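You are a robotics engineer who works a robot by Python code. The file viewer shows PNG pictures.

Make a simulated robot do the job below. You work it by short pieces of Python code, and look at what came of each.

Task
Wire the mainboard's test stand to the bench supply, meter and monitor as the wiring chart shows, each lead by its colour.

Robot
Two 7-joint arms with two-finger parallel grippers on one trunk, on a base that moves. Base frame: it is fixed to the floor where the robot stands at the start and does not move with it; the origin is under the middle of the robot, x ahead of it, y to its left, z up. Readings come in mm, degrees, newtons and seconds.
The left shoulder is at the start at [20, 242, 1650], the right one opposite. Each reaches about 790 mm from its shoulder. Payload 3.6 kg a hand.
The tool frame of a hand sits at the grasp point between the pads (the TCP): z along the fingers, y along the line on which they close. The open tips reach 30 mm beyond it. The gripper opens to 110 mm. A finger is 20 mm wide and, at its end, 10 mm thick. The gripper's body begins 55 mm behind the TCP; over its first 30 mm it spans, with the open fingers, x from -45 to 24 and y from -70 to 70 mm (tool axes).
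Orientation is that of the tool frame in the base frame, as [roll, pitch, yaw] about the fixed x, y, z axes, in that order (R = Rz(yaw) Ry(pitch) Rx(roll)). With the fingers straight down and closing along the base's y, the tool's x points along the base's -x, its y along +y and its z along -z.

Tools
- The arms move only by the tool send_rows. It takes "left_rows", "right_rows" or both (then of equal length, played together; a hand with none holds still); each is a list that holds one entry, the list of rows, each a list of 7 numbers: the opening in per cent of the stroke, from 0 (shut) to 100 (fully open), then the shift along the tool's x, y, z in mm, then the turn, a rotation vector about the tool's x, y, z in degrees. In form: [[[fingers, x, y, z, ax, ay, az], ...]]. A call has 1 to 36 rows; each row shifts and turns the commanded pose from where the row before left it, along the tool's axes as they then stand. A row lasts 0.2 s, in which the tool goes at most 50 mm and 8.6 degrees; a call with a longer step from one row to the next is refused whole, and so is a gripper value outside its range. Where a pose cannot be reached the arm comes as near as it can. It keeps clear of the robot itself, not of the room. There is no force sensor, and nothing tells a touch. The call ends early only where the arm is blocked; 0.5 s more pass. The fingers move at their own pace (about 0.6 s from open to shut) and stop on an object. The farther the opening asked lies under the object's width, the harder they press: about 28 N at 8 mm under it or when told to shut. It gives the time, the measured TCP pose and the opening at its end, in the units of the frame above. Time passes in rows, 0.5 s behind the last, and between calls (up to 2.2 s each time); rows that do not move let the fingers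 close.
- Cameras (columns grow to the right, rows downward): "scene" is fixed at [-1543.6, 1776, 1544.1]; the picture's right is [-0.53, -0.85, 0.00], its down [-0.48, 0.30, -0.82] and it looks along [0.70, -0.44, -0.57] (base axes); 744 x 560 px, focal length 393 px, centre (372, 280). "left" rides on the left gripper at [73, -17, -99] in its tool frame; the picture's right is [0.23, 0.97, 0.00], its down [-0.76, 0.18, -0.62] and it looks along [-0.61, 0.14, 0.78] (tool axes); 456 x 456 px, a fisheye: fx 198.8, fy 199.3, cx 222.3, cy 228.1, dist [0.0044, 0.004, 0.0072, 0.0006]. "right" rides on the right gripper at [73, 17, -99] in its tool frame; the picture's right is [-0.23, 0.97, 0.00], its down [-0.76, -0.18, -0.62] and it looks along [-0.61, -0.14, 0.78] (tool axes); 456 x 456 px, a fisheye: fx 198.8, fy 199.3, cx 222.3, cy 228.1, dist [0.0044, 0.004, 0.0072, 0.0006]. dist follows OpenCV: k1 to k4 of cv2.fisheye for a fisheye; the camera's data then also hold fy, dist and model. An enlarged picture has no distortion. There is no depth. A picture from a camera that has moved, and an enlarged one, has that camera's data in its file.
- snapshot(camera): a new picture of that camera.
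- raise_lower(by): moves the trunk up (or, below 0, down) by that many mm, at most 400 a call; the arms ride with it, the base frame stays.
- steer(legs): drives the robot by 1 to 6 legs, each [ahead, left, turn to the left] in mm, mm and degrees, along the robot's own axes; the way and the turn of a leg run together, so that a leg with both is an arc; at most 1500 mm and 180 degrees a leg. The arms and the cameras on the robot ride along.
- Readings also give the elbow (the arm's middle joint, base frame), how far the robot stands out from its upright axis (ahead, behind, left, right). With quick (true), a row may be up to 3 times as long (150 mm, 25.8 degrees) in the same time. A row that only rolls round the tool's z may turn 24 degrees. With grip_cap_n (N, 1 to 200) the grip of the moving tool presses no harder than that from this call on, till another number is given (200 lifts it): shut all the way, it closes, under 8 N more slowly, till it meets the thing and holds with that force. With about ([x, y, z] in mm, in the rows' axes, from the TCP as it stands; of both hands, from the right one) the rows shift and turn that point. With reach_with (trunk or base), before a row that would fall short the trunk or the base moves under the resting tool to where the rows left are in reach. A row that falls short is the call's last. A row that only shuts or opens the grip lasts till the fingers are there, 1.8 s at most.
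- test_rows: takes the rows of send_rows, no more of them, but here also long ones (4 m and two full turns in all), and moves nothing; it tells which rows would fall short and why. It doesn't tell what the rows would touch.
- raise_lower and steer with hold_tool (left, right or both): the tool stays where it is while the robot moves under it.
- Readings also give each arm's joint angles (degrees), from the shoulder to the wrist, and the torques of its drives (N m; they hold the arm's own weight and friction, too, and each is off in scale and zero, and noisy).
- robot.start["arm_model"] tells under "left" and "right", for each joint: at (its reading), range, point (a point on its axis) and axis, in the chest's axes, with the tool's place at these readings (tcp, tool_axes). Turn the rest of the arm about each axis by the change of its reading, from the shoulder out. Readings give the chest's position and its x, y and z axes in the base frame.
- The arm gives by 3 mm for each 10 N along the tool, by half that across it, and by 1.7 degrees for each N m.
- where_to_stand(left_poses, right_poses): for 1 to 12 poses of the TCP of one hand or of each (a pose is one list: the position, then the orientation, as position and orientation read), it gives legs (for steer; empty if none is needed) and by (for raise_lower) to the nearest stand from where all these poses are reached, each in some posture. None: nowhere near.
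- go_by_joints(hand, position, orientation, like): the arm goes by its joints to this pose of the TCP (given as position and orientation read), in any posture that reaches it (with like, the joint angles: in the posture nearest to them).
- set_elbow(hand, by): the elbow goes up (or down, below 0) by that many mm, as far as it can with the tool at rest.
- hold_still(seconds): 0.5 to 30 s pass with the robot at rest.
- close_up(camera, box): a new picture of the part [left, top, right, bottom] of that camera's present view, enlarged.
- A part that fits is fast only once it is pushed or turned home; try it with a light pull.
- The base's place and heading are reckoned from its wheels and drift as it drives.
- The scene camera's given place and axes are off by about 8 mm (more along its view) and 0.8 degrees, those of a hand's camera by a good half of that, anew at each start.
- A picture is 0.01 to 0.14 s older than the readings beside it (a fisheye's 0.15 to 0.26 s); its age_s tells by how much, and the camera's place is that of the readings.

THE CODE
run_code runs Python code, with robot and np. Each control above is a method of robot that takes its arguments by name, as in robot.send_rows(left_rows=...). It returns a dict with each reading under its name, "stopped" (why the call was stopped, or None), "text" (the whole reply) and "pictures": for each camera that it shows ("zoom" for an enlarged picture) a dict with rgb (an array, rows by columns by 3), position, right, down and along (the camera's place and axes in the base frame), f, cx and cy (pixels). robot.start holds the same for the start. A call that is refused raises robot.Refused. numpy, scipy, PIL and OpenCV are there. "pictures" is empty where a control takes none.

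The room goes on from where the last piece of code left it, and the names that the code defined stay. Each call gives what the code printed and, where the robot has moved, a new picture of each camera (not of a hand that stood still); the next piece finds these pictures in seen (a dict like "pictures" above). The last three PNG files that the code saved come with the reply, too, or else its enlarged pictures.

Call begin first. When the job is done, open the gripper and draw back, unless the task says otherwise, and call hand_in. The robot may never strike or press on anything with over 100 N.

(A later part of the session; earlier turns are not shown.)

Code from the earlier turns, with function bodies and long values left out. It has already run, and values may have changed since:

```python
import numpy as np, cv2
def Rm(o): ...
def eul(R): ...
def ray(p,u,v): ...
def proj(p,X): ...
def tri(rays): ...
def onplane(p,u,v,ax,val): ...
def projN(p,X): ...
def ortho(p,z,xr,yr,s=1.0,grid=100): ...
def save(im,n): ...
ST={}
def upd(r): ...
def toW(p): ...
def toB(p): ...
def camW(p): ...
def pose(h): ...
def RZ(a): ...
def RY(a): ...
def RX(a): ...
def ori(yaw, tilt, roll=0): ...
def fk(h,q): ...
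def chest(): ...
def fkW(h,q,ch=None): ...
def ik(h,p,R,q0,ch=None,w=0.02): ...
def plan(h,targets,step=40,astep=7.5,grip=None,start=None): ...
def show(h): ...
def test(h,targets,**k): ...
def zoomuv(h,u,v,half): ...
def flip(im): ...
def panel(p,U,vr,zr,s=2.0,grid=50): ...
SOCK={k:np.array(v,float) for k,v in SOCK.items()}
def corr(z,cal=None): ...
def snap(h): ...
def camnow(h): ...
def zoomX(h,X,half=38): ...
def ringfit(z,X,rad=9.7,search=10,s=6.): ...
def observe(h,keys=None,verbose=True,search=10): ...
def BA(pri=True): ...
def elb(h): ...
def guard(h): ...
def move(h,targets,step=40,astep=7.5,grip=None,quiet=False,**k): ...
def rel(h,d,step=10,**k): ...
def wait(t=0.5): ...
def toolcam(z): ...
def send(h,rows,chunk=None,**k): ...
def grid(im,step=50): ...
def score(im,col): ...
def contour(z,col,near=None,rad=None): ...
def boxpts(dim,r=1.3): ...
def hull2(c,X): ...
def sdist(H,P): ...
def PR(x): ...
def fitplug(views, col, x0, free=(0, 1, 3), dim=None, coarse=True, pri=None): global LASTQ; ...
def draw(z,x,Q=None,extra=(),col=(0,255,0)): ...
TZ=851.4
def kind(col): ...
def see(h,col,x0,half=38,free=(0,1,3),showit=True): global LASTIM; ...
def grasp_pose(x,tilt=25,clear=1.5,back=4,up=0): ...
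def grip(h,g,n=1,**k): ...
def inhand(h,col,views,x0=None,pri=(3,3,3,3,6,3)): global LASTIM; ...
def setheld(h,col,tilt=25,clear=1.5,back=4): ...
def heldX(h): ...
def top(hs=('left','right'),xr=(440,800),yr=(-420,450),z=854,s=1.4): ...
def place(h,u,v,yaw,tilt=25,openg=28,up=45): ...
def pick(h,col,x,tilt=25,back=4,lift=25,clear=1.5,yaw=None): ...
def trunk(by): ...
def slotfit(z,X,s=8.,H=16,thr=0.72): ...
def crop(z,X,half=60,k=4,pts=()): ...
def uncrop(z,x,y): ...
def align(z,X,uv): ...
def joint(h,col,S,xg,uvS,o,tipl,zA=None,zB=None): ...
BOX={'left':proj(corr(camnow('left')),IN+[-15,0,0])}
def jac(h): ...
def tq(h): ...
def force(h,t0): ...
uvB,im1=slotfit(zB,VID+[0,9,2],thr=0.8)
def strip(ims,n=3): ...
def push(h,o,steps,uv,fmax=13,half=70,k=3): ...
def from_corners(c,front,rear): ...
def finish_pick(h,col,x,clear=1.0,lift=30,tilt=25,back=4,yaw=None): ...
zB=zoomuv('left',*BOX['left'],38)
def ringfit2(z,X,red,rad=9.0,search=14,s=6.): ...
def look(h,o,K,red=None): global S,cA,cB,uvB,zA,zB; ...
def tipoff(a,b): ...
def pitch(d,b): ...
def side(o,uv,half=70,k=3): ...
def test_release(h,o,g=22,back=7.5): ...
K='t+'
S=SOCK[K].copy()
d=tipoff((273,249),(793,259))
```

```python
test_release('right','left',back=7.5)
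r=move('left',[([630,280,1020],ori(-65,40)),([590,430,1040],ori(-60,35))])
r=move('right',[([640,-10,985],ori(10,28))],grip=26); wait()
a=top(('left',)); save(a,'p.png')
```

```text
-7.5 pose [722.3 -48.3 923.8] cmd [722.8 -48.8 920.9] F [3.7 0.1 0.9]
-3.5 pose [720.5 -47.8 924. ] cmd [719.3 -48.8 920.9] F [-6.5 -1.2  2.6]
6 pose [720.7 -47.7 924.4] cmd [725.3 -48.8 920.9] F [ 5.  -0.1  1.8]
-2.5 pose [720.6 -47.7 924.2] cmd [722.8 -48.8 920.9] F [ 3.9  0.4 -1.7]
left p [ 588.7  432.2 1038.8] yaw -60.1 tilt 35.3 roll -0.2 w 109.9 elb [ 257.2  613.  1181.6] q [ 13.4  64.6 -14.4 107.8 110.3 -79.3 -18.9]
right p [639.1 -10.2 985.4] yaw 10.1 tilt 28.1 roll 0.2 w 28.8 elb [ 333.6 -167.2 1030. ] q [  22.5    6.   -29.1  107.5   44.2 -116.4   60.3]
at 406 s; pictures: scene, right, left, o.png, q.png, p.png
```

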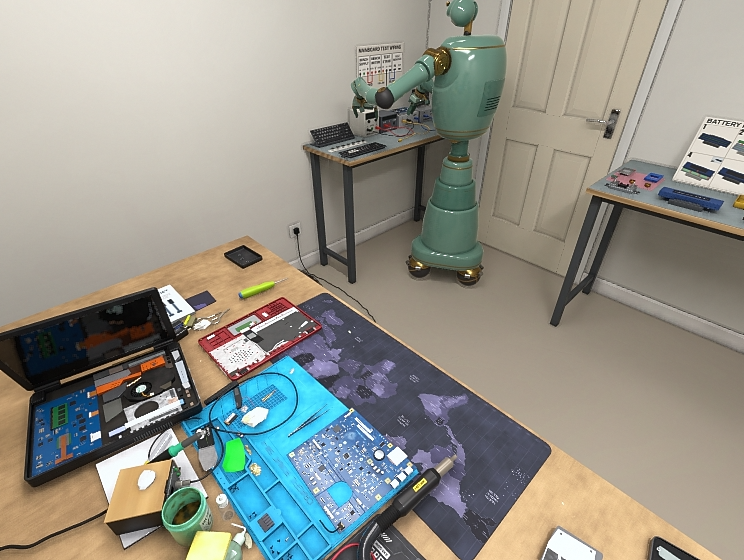

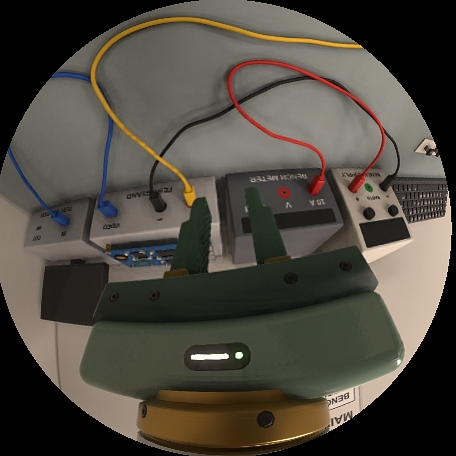

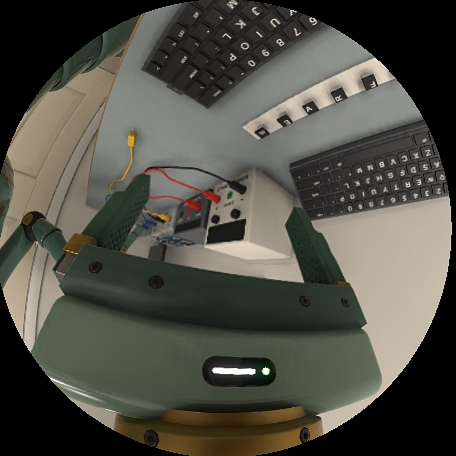

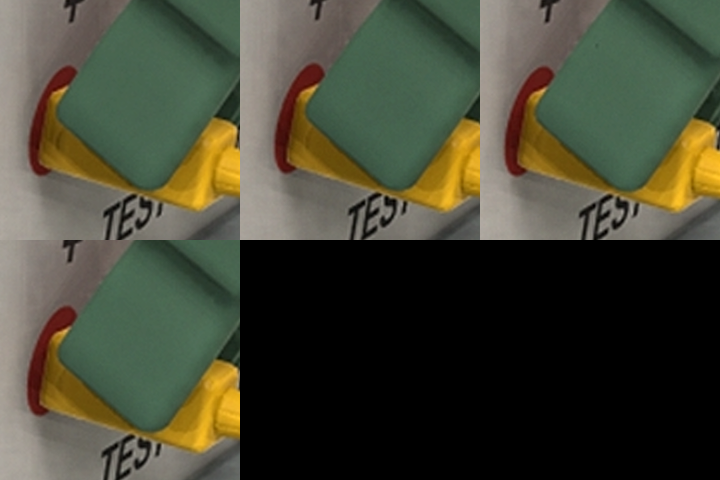

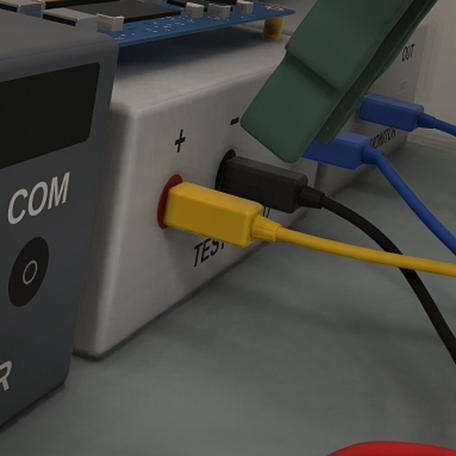

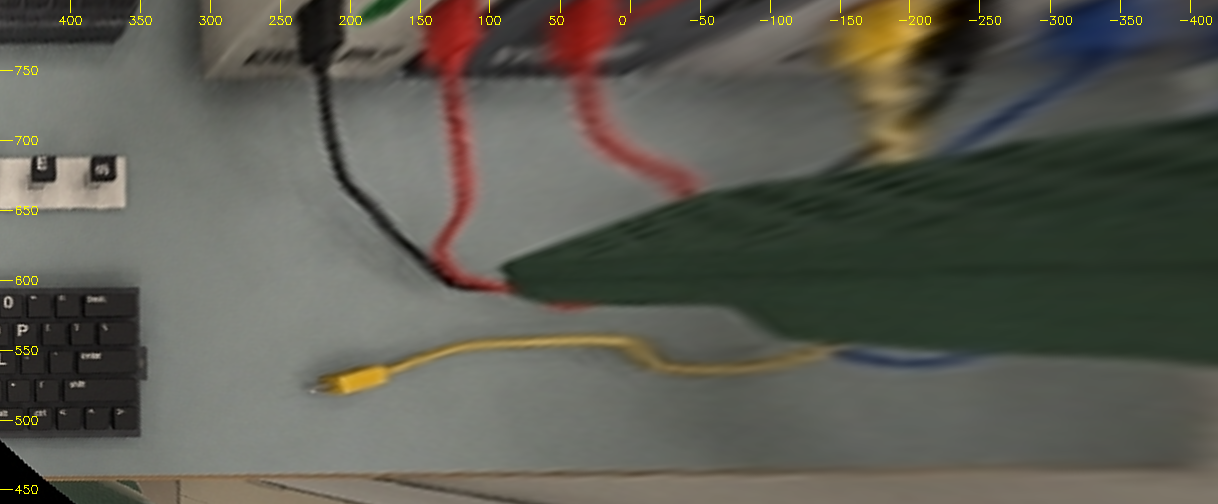

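```python
xy=np.array([528,198,TZ+6.3,104,0,0])
r=move('right',[([580,90,985],ori(60,25)),grasp_pose(xy,up=35)]); wait(); print(ST['stands out'])
assert not r['stopped']
xy=see('right','yellow',xy); save(flip(LASTIM),'p.png')
print(test('right',grasp_pose(xy)))
```

```text
right p [527.8 186.4 923.7] yaw 104.5 tilt 24.9 roll -0.0 w 28.8 elb [ 371.9 -116.8 1054.1] q [  32.3   -2.   -52.3   84.7   74.4 -105.7  -14.6]
[494.0, 311.0, 595.0, 305.0]
see right yellow [531.1 200.7 857.7 104.    0.    0. ] e0.30 [201]
every row is in reach
at 411 s; pictures: scene, right, p.png
```

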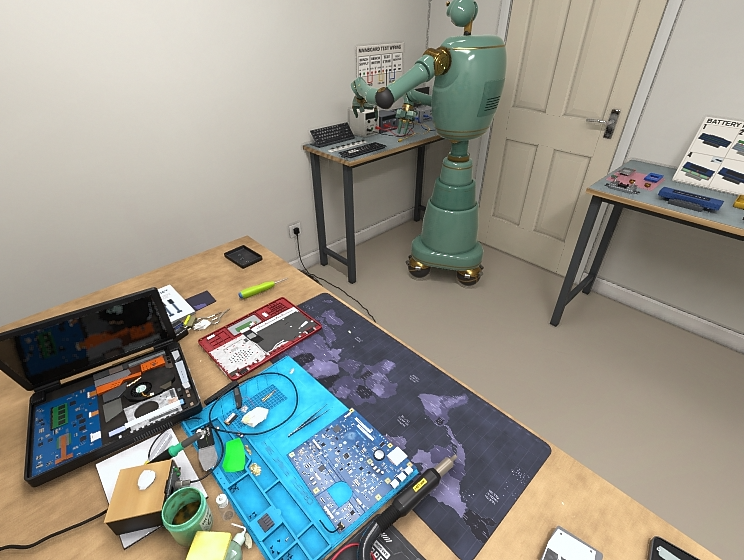

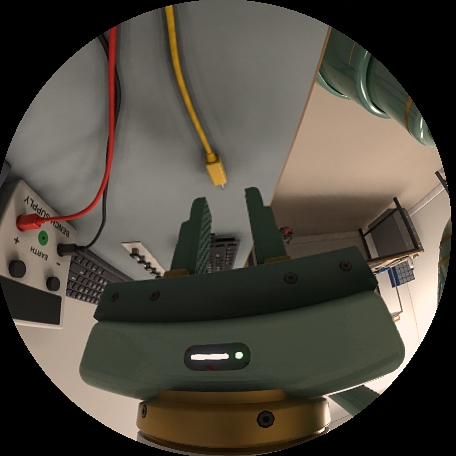

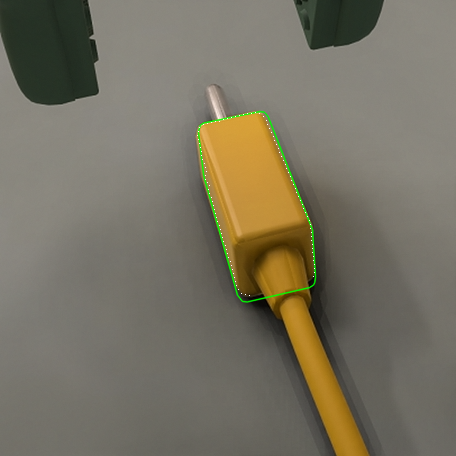

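```python
x=pick('right','yellow',xy,clear=0.8,lift=30,back=5)
assert 10.5<ST['right_grip_width']<14
K='mC'; S=SOCK[K].copy()
r=move('right',[([560,150,990],ori(70,25)),([640,60,1010],ori(15,25)),([690,S[1]-1,990],ori(0,25))],step=20); wait()
save(snap('right')['rgb'],'q.png')
r=move('right',[([S[0]-56,S[1]-1.5,S[2]+25.5],ori(0,25))],step=15)
r=move('left',[([615,330,1020],ori(-68,40)),([635,250,1000],ori(-75,45))]); wait()
BOX['left']=proj(corr(camnow('left')),S+[-20,0,0])
look('right','left',K)
save(flip(zB['rgb']),'p.png')
```

```text
see right yellow [530.9 201.4 857.7 104.1   0.    0. ] e0.39 [264]
corr [ 2.9  1.5 -5.8]
right p [533.5 189.9 885. ] yaw 104.4 tilt 24.9 roll -0.0 w 28.8 elb [ 365.9 -112.3 1054.8] q [ 31.6  -3.3 -52.6  76.4  69.7 -97.4 -22.9]
width 12.1
inhand [531.66 203.25 887.19 104.22   1.11  -0.12] tool [-0.3   0.08 31.02] [-0.18  1.01 -0.12] e0.19 [129]
right p [689.9  34.2 993.8] yaw 0.5 tilt 25.1 roll -0.2 w 12.1 elb [ 383.4 -118.2 1063.3] q [  34.    -2.9  -31.8   89.4   40.2 -117.7   71. ]
right p [690.9  33.4 924.7] yaw 0.6 tilt 25.1 roll -0.3 w 12.1 elb [ 375.9 -133.8 1056.2] q [  32.1    0.4  -36.9   81.1   33.8 -101.    67.3]
left p [633.6 248.6 997.9] yaw -75.2 tilt 44.8 roll -0.0 w 109.9 elb [ 341.9  506.1 1094.1] q [ 29.7  36.4 -31.2  98.  100.2 -82.8 -23.5]
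ring [746.7  34.8 895.7] r 9.33 148
ring [746.7  37.3 897.5] r 8.88 362
at 425 s; pictures: scene, right, left, q.png, o.png, p.png
```

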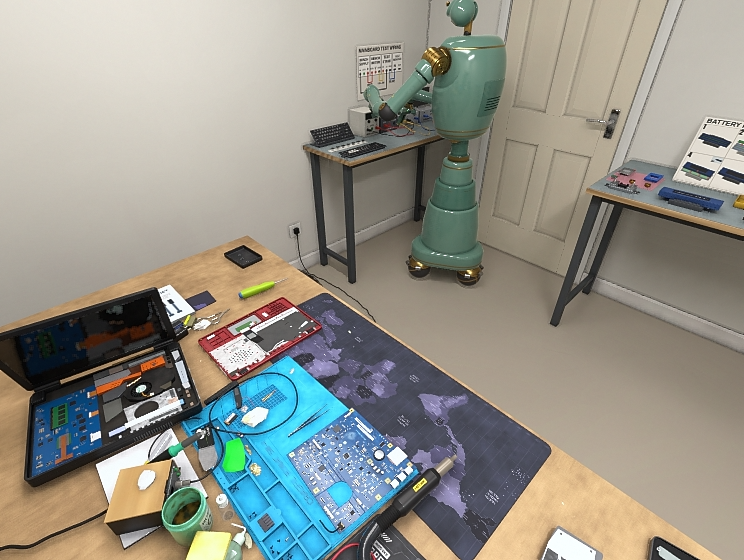

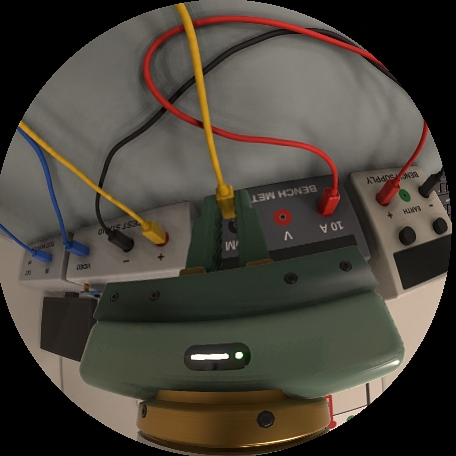

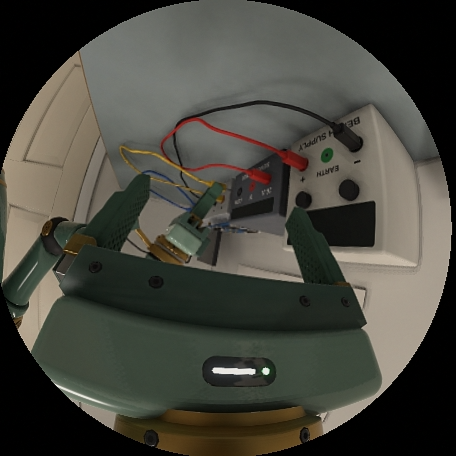

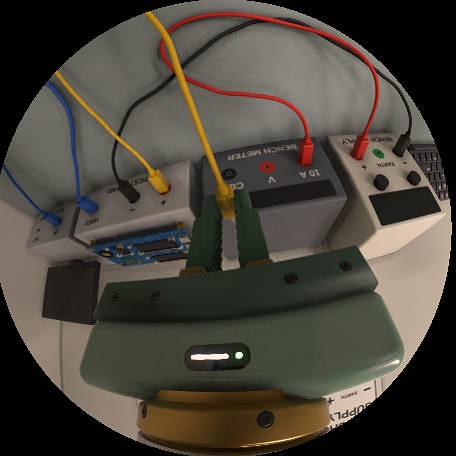

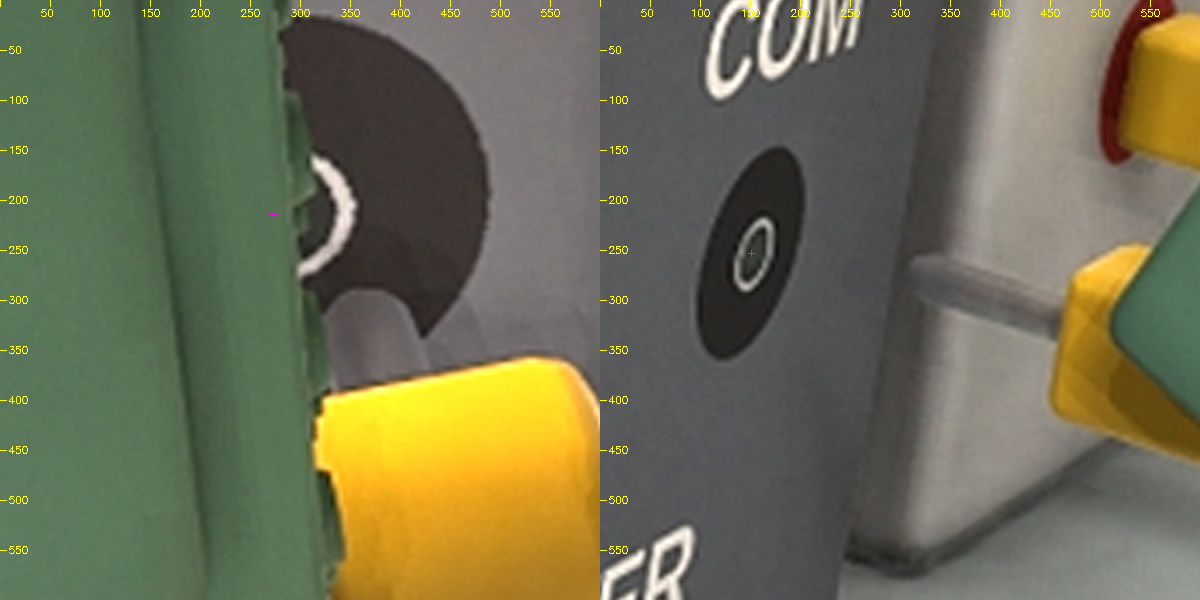

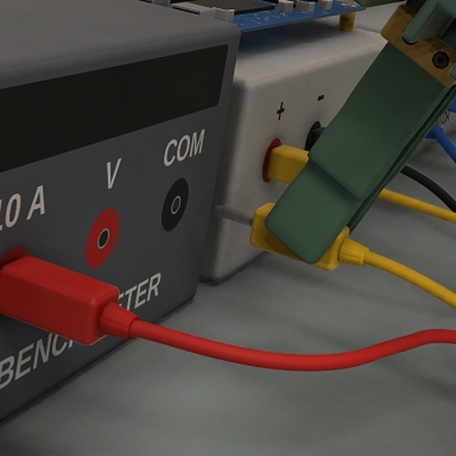

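```python
d=tipoff((372,336),(929,277)); pitch(d,(1060,316))
r=rel('right',[d[0]-5,d[1]-0.5,d[2]-0.3],step=4); wait(); t0=tq('right')
look('right','left',K)
```

```text
S-tip [15.67  2.14 -1.88] [0.1, 0.1]
axis [12.2  0.  -0.3] pitch up -1.3
right p [700.1  34.3 924.2] yaw 0.5 tilt 25.1 roll -0.2 w 12.1 elb [ 390.2 -131.8 1063.9] q [ 34.4   0.3 -37.9  77.5  34.2 -98.7  66.9]
ring [746.7  34.4 896.4] r 9.10 131
ring [746.7  37.2 897.5] r 8.90 335
at 426 s; pictures: scene, right, o.png
```

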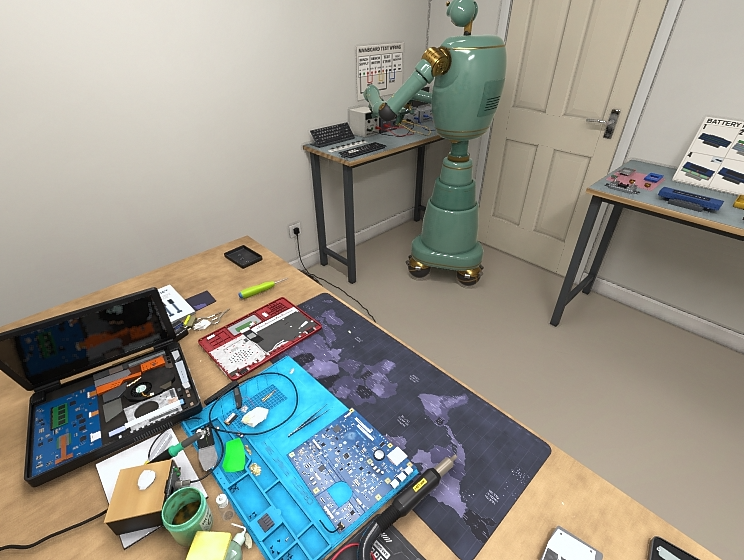

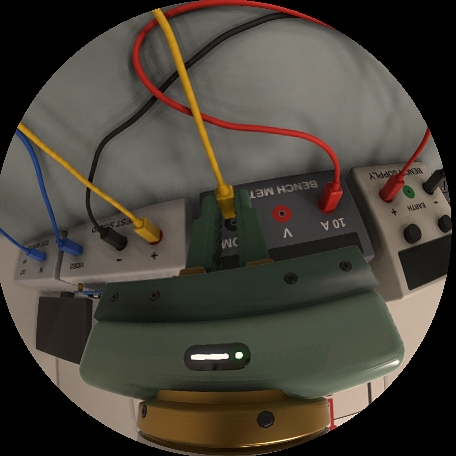

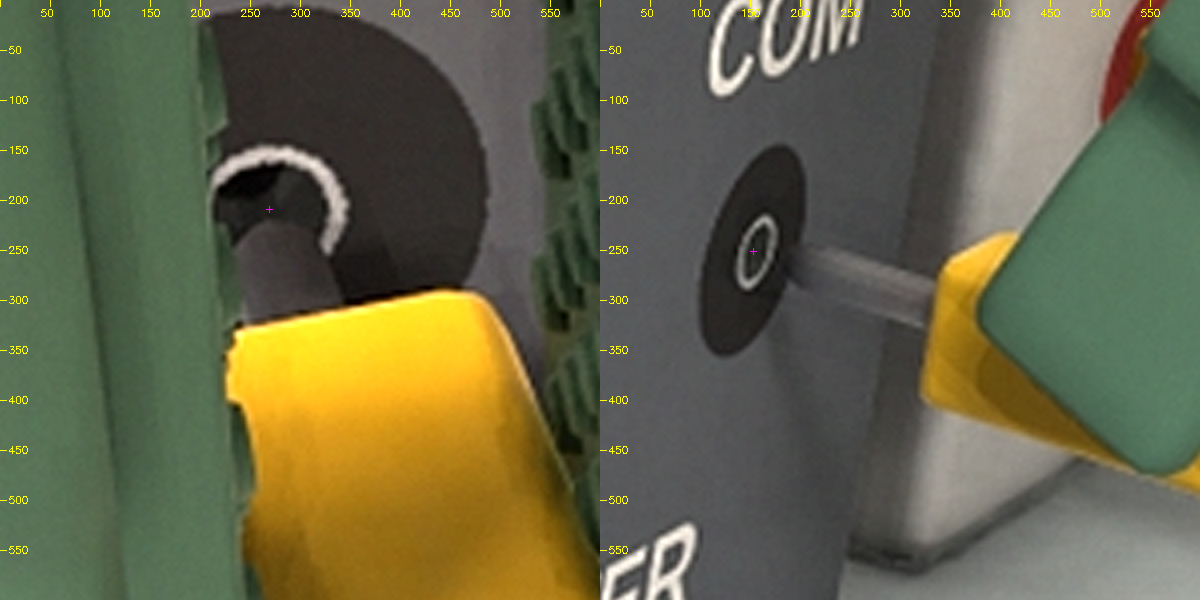

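```python
d=tipoff((283,270),(800,265))
r=rel('right',[1.5,d[1]-0.1,d[2]],step=2); wait(); t0=tq('right')
push('right','left',[4,4,4,3,3,3,2,2,2],uvB,fmax=14,half=65,k=2)
```

```text
S-tip [ 4.71 -0.15  0.11] [0.2, 0.2]
right p [702.9  35.6 922.6] yaw 0.6 tilt 25.1 roll -0.2 w 12.1 elb [ 385.5 -134.3 1062.1] q [ 34.7   0.2 -37.9  77.   34.2 -98.3  66.6]
4 pose [704.6  34.3 923.5] cmd [706.9  34.5 919.8] F [ 0.3 -0.4  0.2]
4 pose [708.7  34.7 923.3] cmd [710.9  34.5 919.8] F [ 3.7 -1.1  0.6]
4 pose [711.9  35.4 922.9] cmd [714.9  34.5 919.8] F [ 2.9 -0.5 -0.1]
3 pose [714.3  34.4 923.7] cmd [717.9  34.5 919.8] F [ 8.7  0.4 -0.1]
3 pose [715.   35.4 923.1] cmd [720.9  34.5 919.8] F [11.9  0.8 -0.4]
3 pose [718.8  35.2 924.4] cmd [723.9  34.5 919.8] F [9.7 0.2 1.6]
2 pose [718.9  35.2 924.5] cmd [725.9  34.5 919.8] F [14.1  0.4  1.1]
at 435 s; pictures: scene, right, o.png
```

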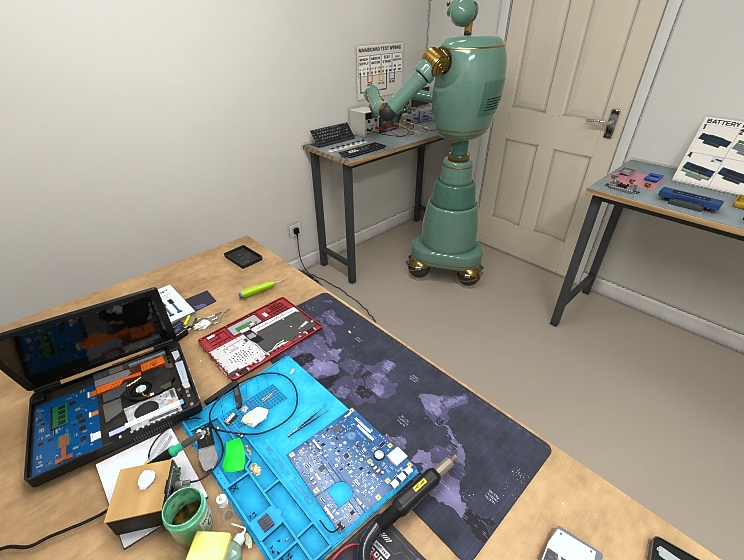

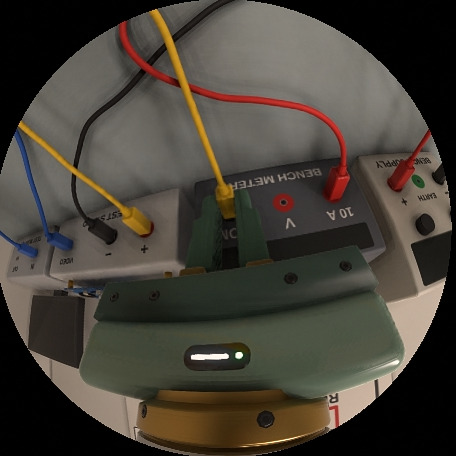

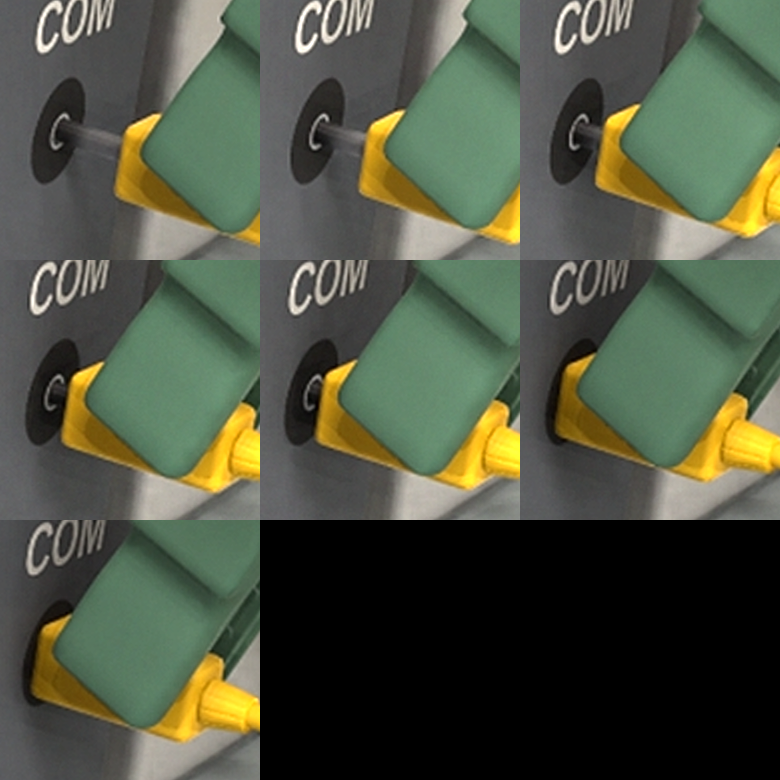

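```python
r=rel('right',[1.5,0,0],quiet=True)
test_release('right','left',back=7.5)
r=move('right',[([640,0,1010],ori(0,28)),([610,-90,1060],ori(0,30))],grip=100)
r=move('left',[([600,280,1060],ori(-30,32))]); wait()
save(top(),'p.png')
```

```text
-7.5 pose [718.5  35.  923.9] cmd [719.9  34.5 919.8] F [-0.7 -0.2  0.2]
-3.5 pose [718.4  34.9 922.7] cmd [716.4  34.5 919.8] F [-6.4 -1.   1.5]
6 pose [718.7  34.9 923.2] cmd [722.4  34.5 919.8] F [4.6 0.1 3.4]
-2.5 pose [718.6  34.9 923. ] cmd [719.9  34.5 919.8] F [ 1.3 -1.1  1. ]
right p [ 609.   -89.5 1063.2] yaw 0.6 tilt 30.1 roll 0.2 w 109.9 elb [ 316.1 -156.3 1025.5] q [  19.1    2.   -13.5  125.6   56.7 -145.    70.6]
left p [ 599.4  280.  1058.6] yaw -29.6 tilt 32.2 roll 0.2 w 109.9 elb [ 335.7  535.8 1120.1] q [  31.1   44.   -35.6  126.8   75.4 -101.4   54.7]
at 448 s; pictures: scene, right, left, o.png, q.png, p.png
```

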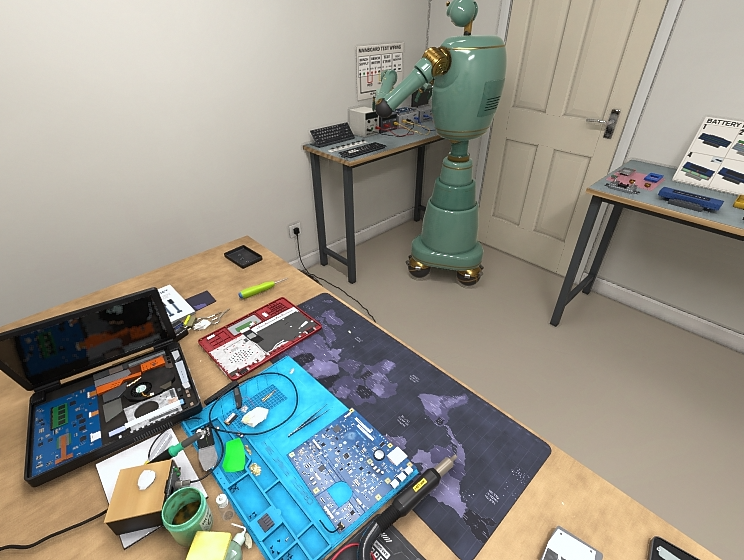

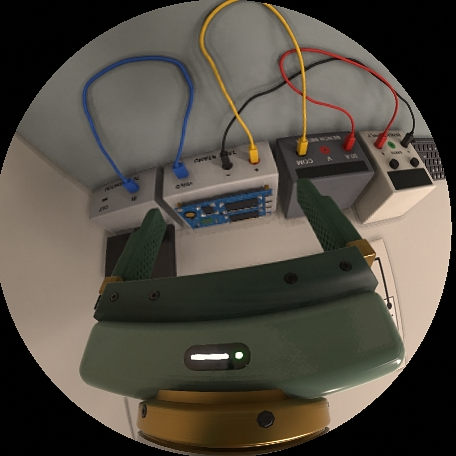

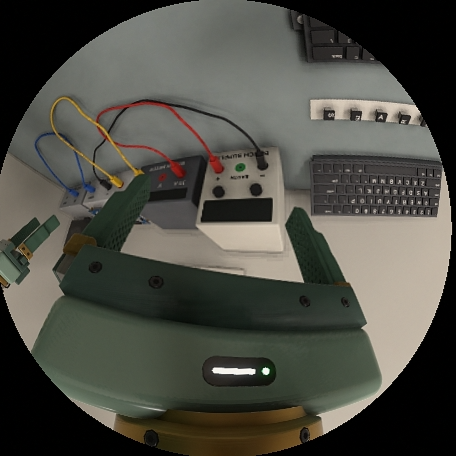

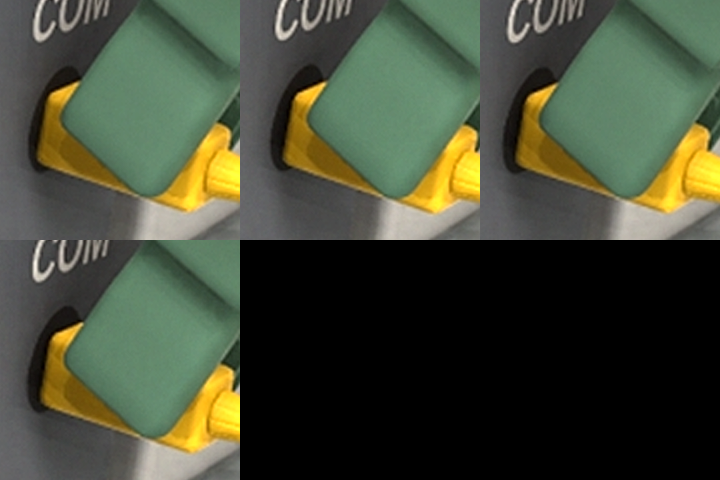

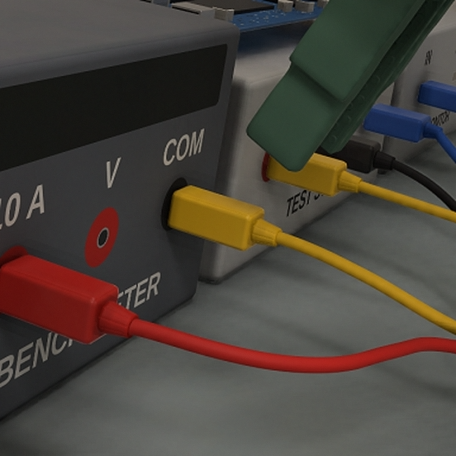

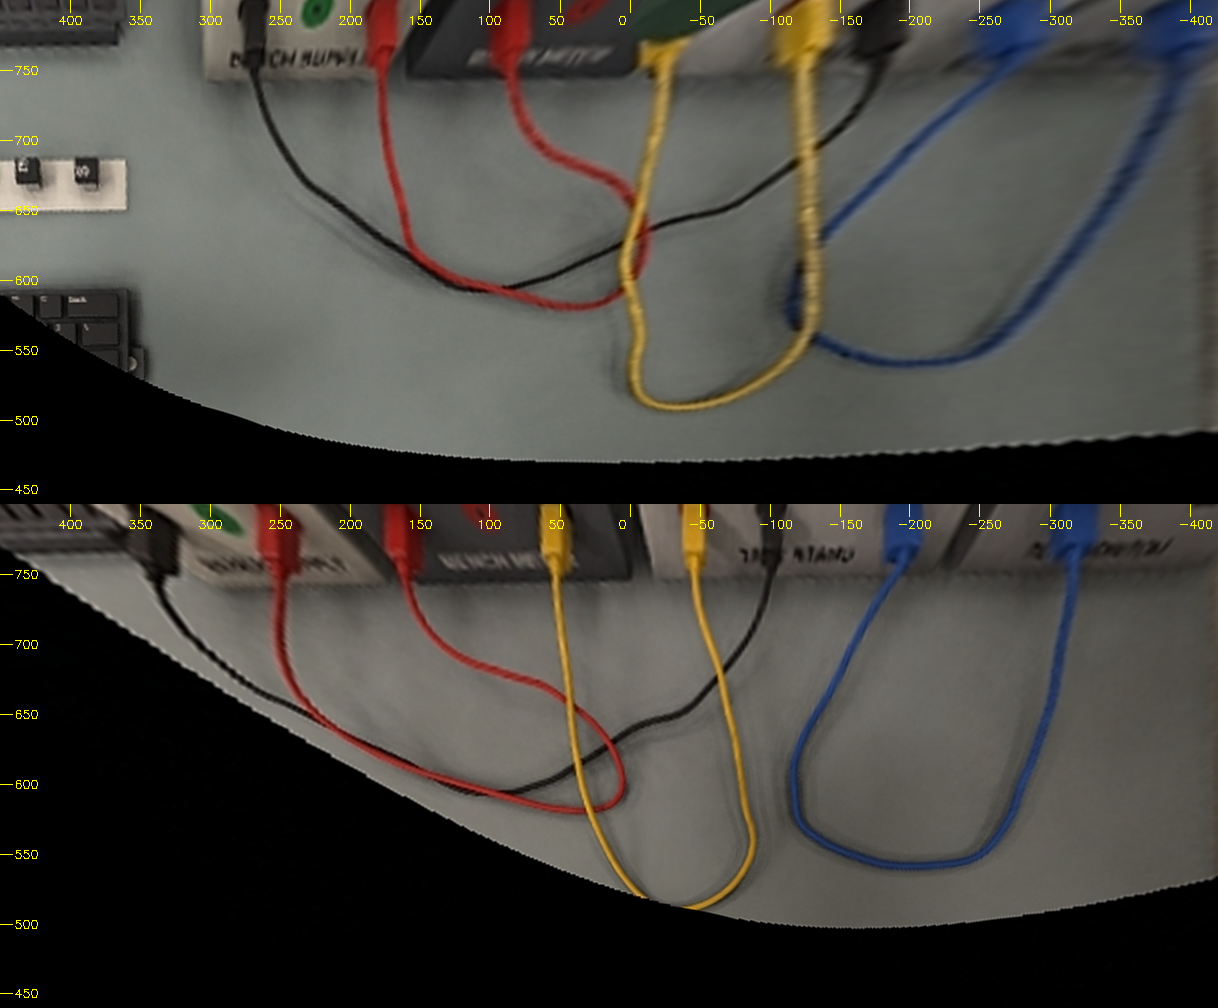

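```python
r=move('right',[([570,-200,1060],ori(0,45))])
zc=robot.close_up(camera='scene',box=[345,38,415,103])['pictures']['zoom']; save(zc['rgb'],'q.png')
def br(im): return np.clip(im.astype(float)*min(2.0,150/np.percentile(im,90)),0,255).astype('u1')
ims=[]
r=move('left',[([670,330,1060],ori(-85,30))]); wait()
for X in ([735,245,896],[735,127,896]): 
    z=zoomX('left',X,38); ims.append(br(flip(z['rgb'])))
r=move('left',[([675,90,1050],ori(-85,32))]); wait()
for X in ([735,35,896],[735,-70,896],[735,-220,896]): 
    z=zoomX('left',X,38); ims.append(br(flip(z['rgb'])))
save(strip(ims),'o.png')
```

```text
right p [ 567.8 -201.9 1063.7] yaw 0.4 tilt 45.3 roll -0.0 w 109.9 elb [ 206.1 -280.8 1032.9] q [  -2.1   24.9    1.3  139.9   49.9 -105.1   50.9]
left p [ 668.3  329.7 1058.8] yaw -84.9 tilt 30.1 roll 0.1 w 109.9 elb [ 395.   522.8 1159.3] q [  47.7   40.5  -35.    87.8  115.6 -110.   -20.1]
left p [ 675.4   92.2 1050.2] yaw -84.7 tilt 31.8 roll 0.1 w 109.9 elb [ 456.   375.  1135.4] q [  53.8   11.8  -46.6   81.2   94.8 -101.7   -5.2]
at 455 s; pictures: scene, right, left, q.png, o.png
```

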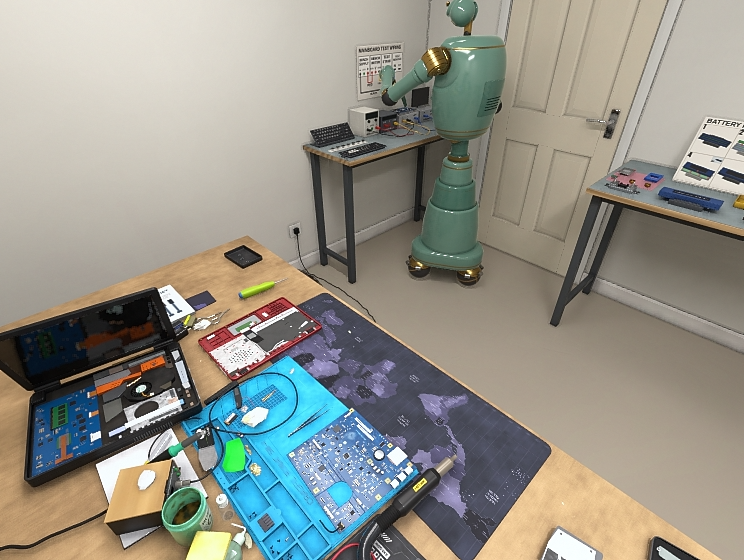

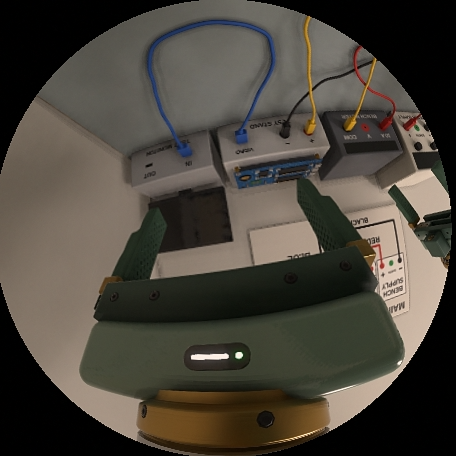

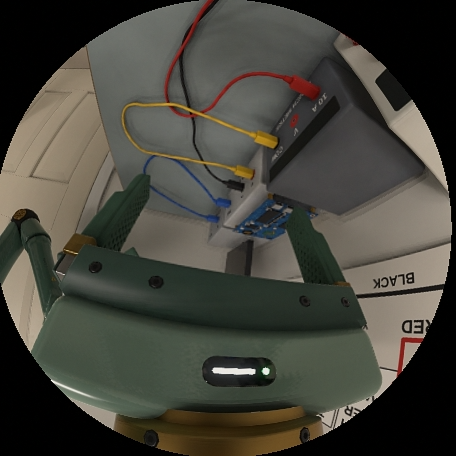

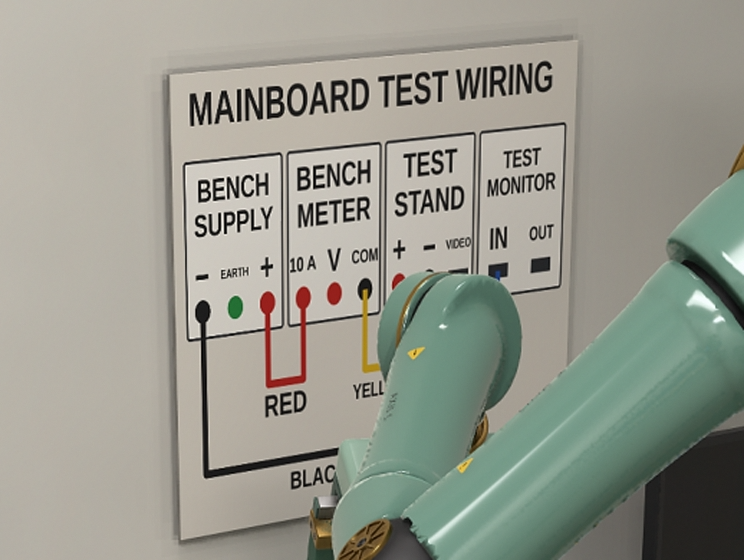

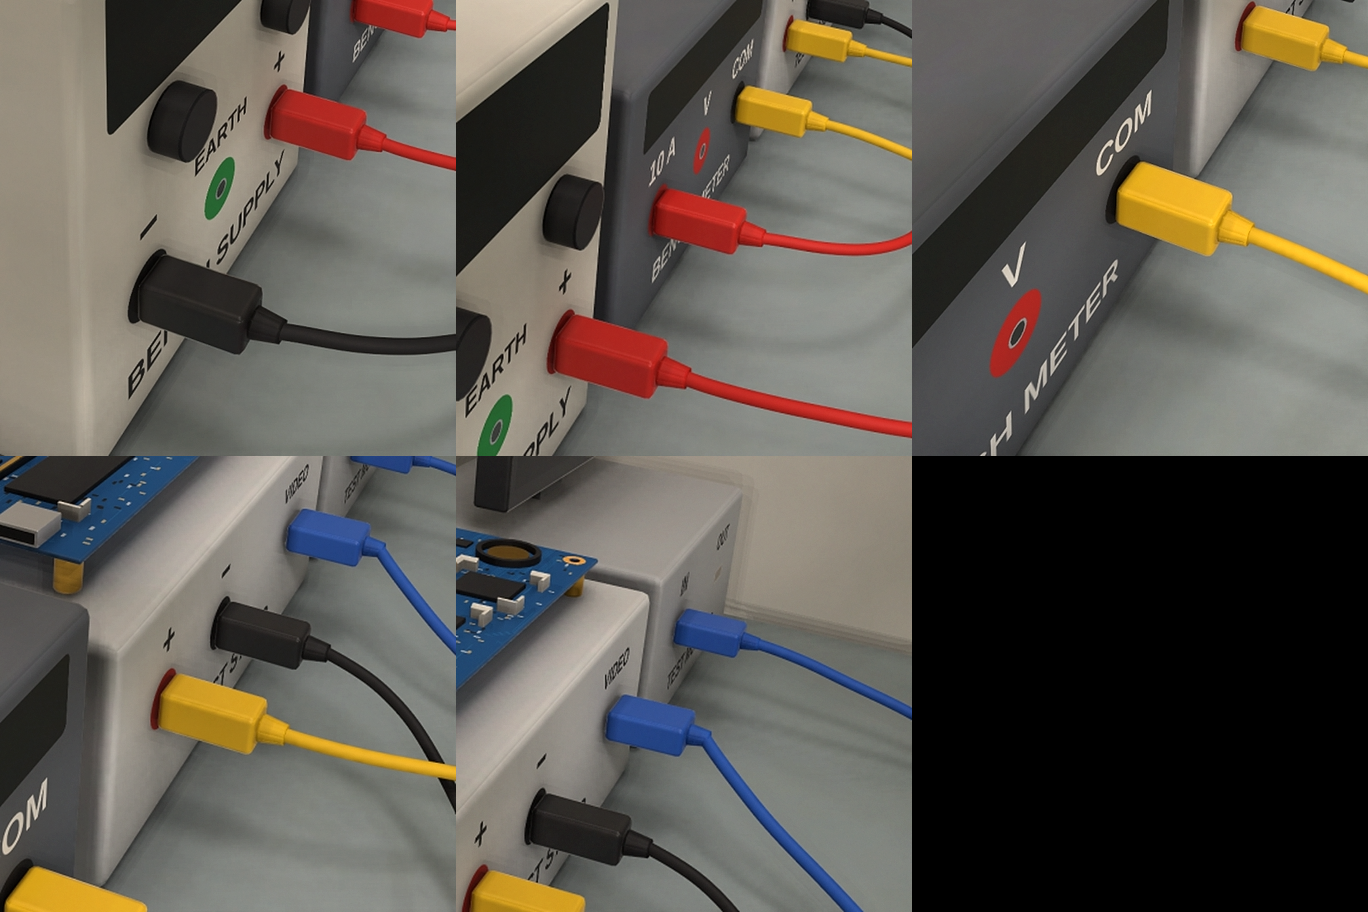

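```python
r=move('left',[([610,230,1070],ori(-55,35)),([570,380,1080],ori(-25,35))])
r=move('right',[([570,-130,1060],ori(0,42))])
trunk(170); wait(2); show('left'); show('right'); print(ST['stands out'])
z=robot.close_up(camera='scene',box=[300,85,460,175])
```

```text
left p [ 568.5  378.3 1077.9] yaw -24.9 tilt 35.2 roll -0.2 w 109.9 elb [ 249.9  611.1 1183.5] q [ 11.7  64.3 -15.8 133.1  78.  -82.5  45.6]
elbow lowered [ 215.2 -197.2 1007.6] [455.0, 311.0, 598.0, 363.0] None
right p [ 569.8 -132.3 1065.3] yaw 0.3 tilt 42.3 roll 0.1 w 109.9 elb [ 234.3 -146.2 1003.8] q [   3.2   -0.4   -4.1  140.1   38.7 -120.9   43.7]
left [-1.  -0.1 -1. ]
right [ 0.2 -2.   1.5]
left p [ 569.2  378.2 1249. ] yaw -25.2 tilt 35.2 roll -0.1 w 109.9 elb [ 258.9  625.6 1391.5] q [ 25.5  71.1 -34.9 129.6  77.2 -73.4  46.8]
right p [ 570.1 -131.3 1233.3] yaw 0.3 tilt 42.3 roll 0.1 w 109.9 elb [ 231.  -149.5 1181.7] q [   2.8    0.    -4.3  136.3   37.9 -118.9   43.2]
[455.0, 311.0, 607.0, 295.0]
at 465 s; pictures: scene, right, left, 919_zoom.png
```

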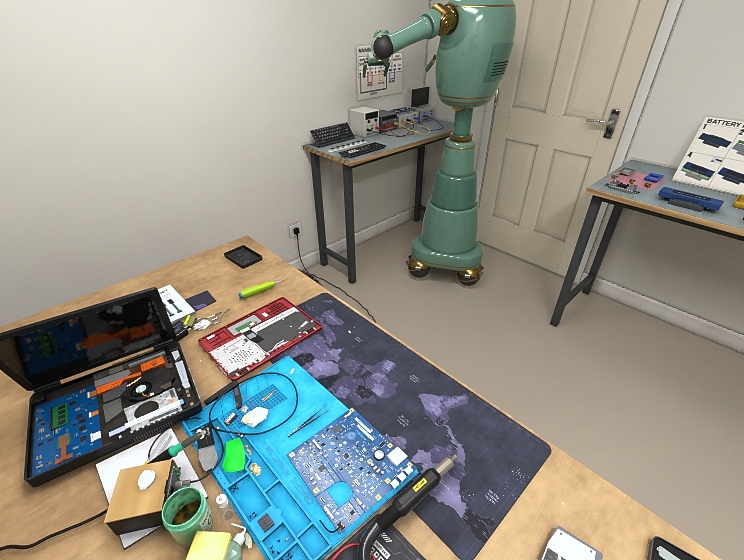

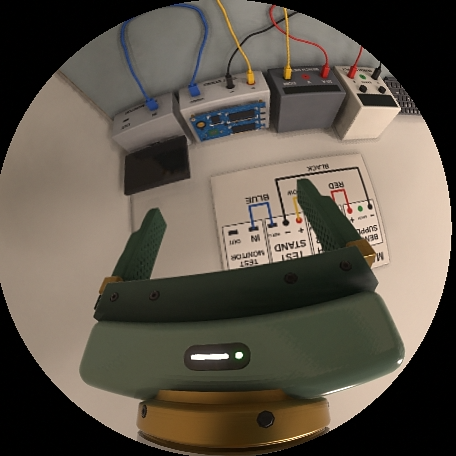

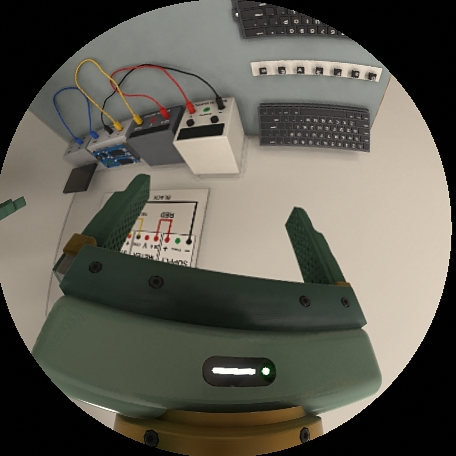

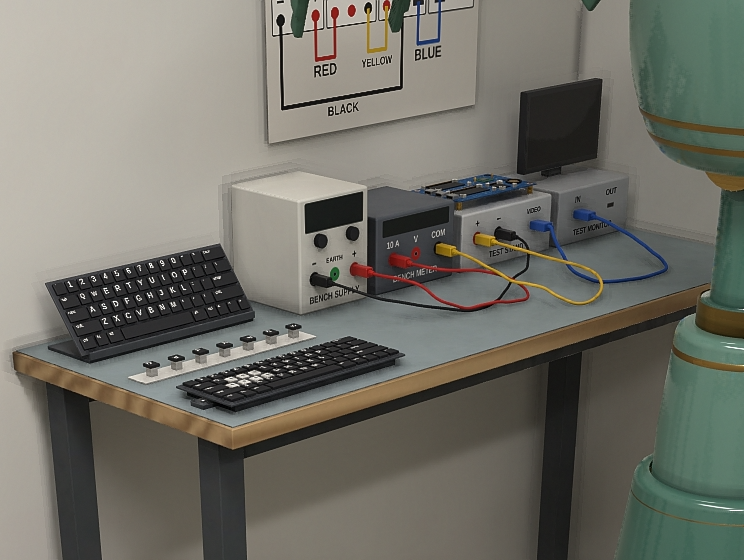

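Request:
hand_in()

```text
Handed in.
```

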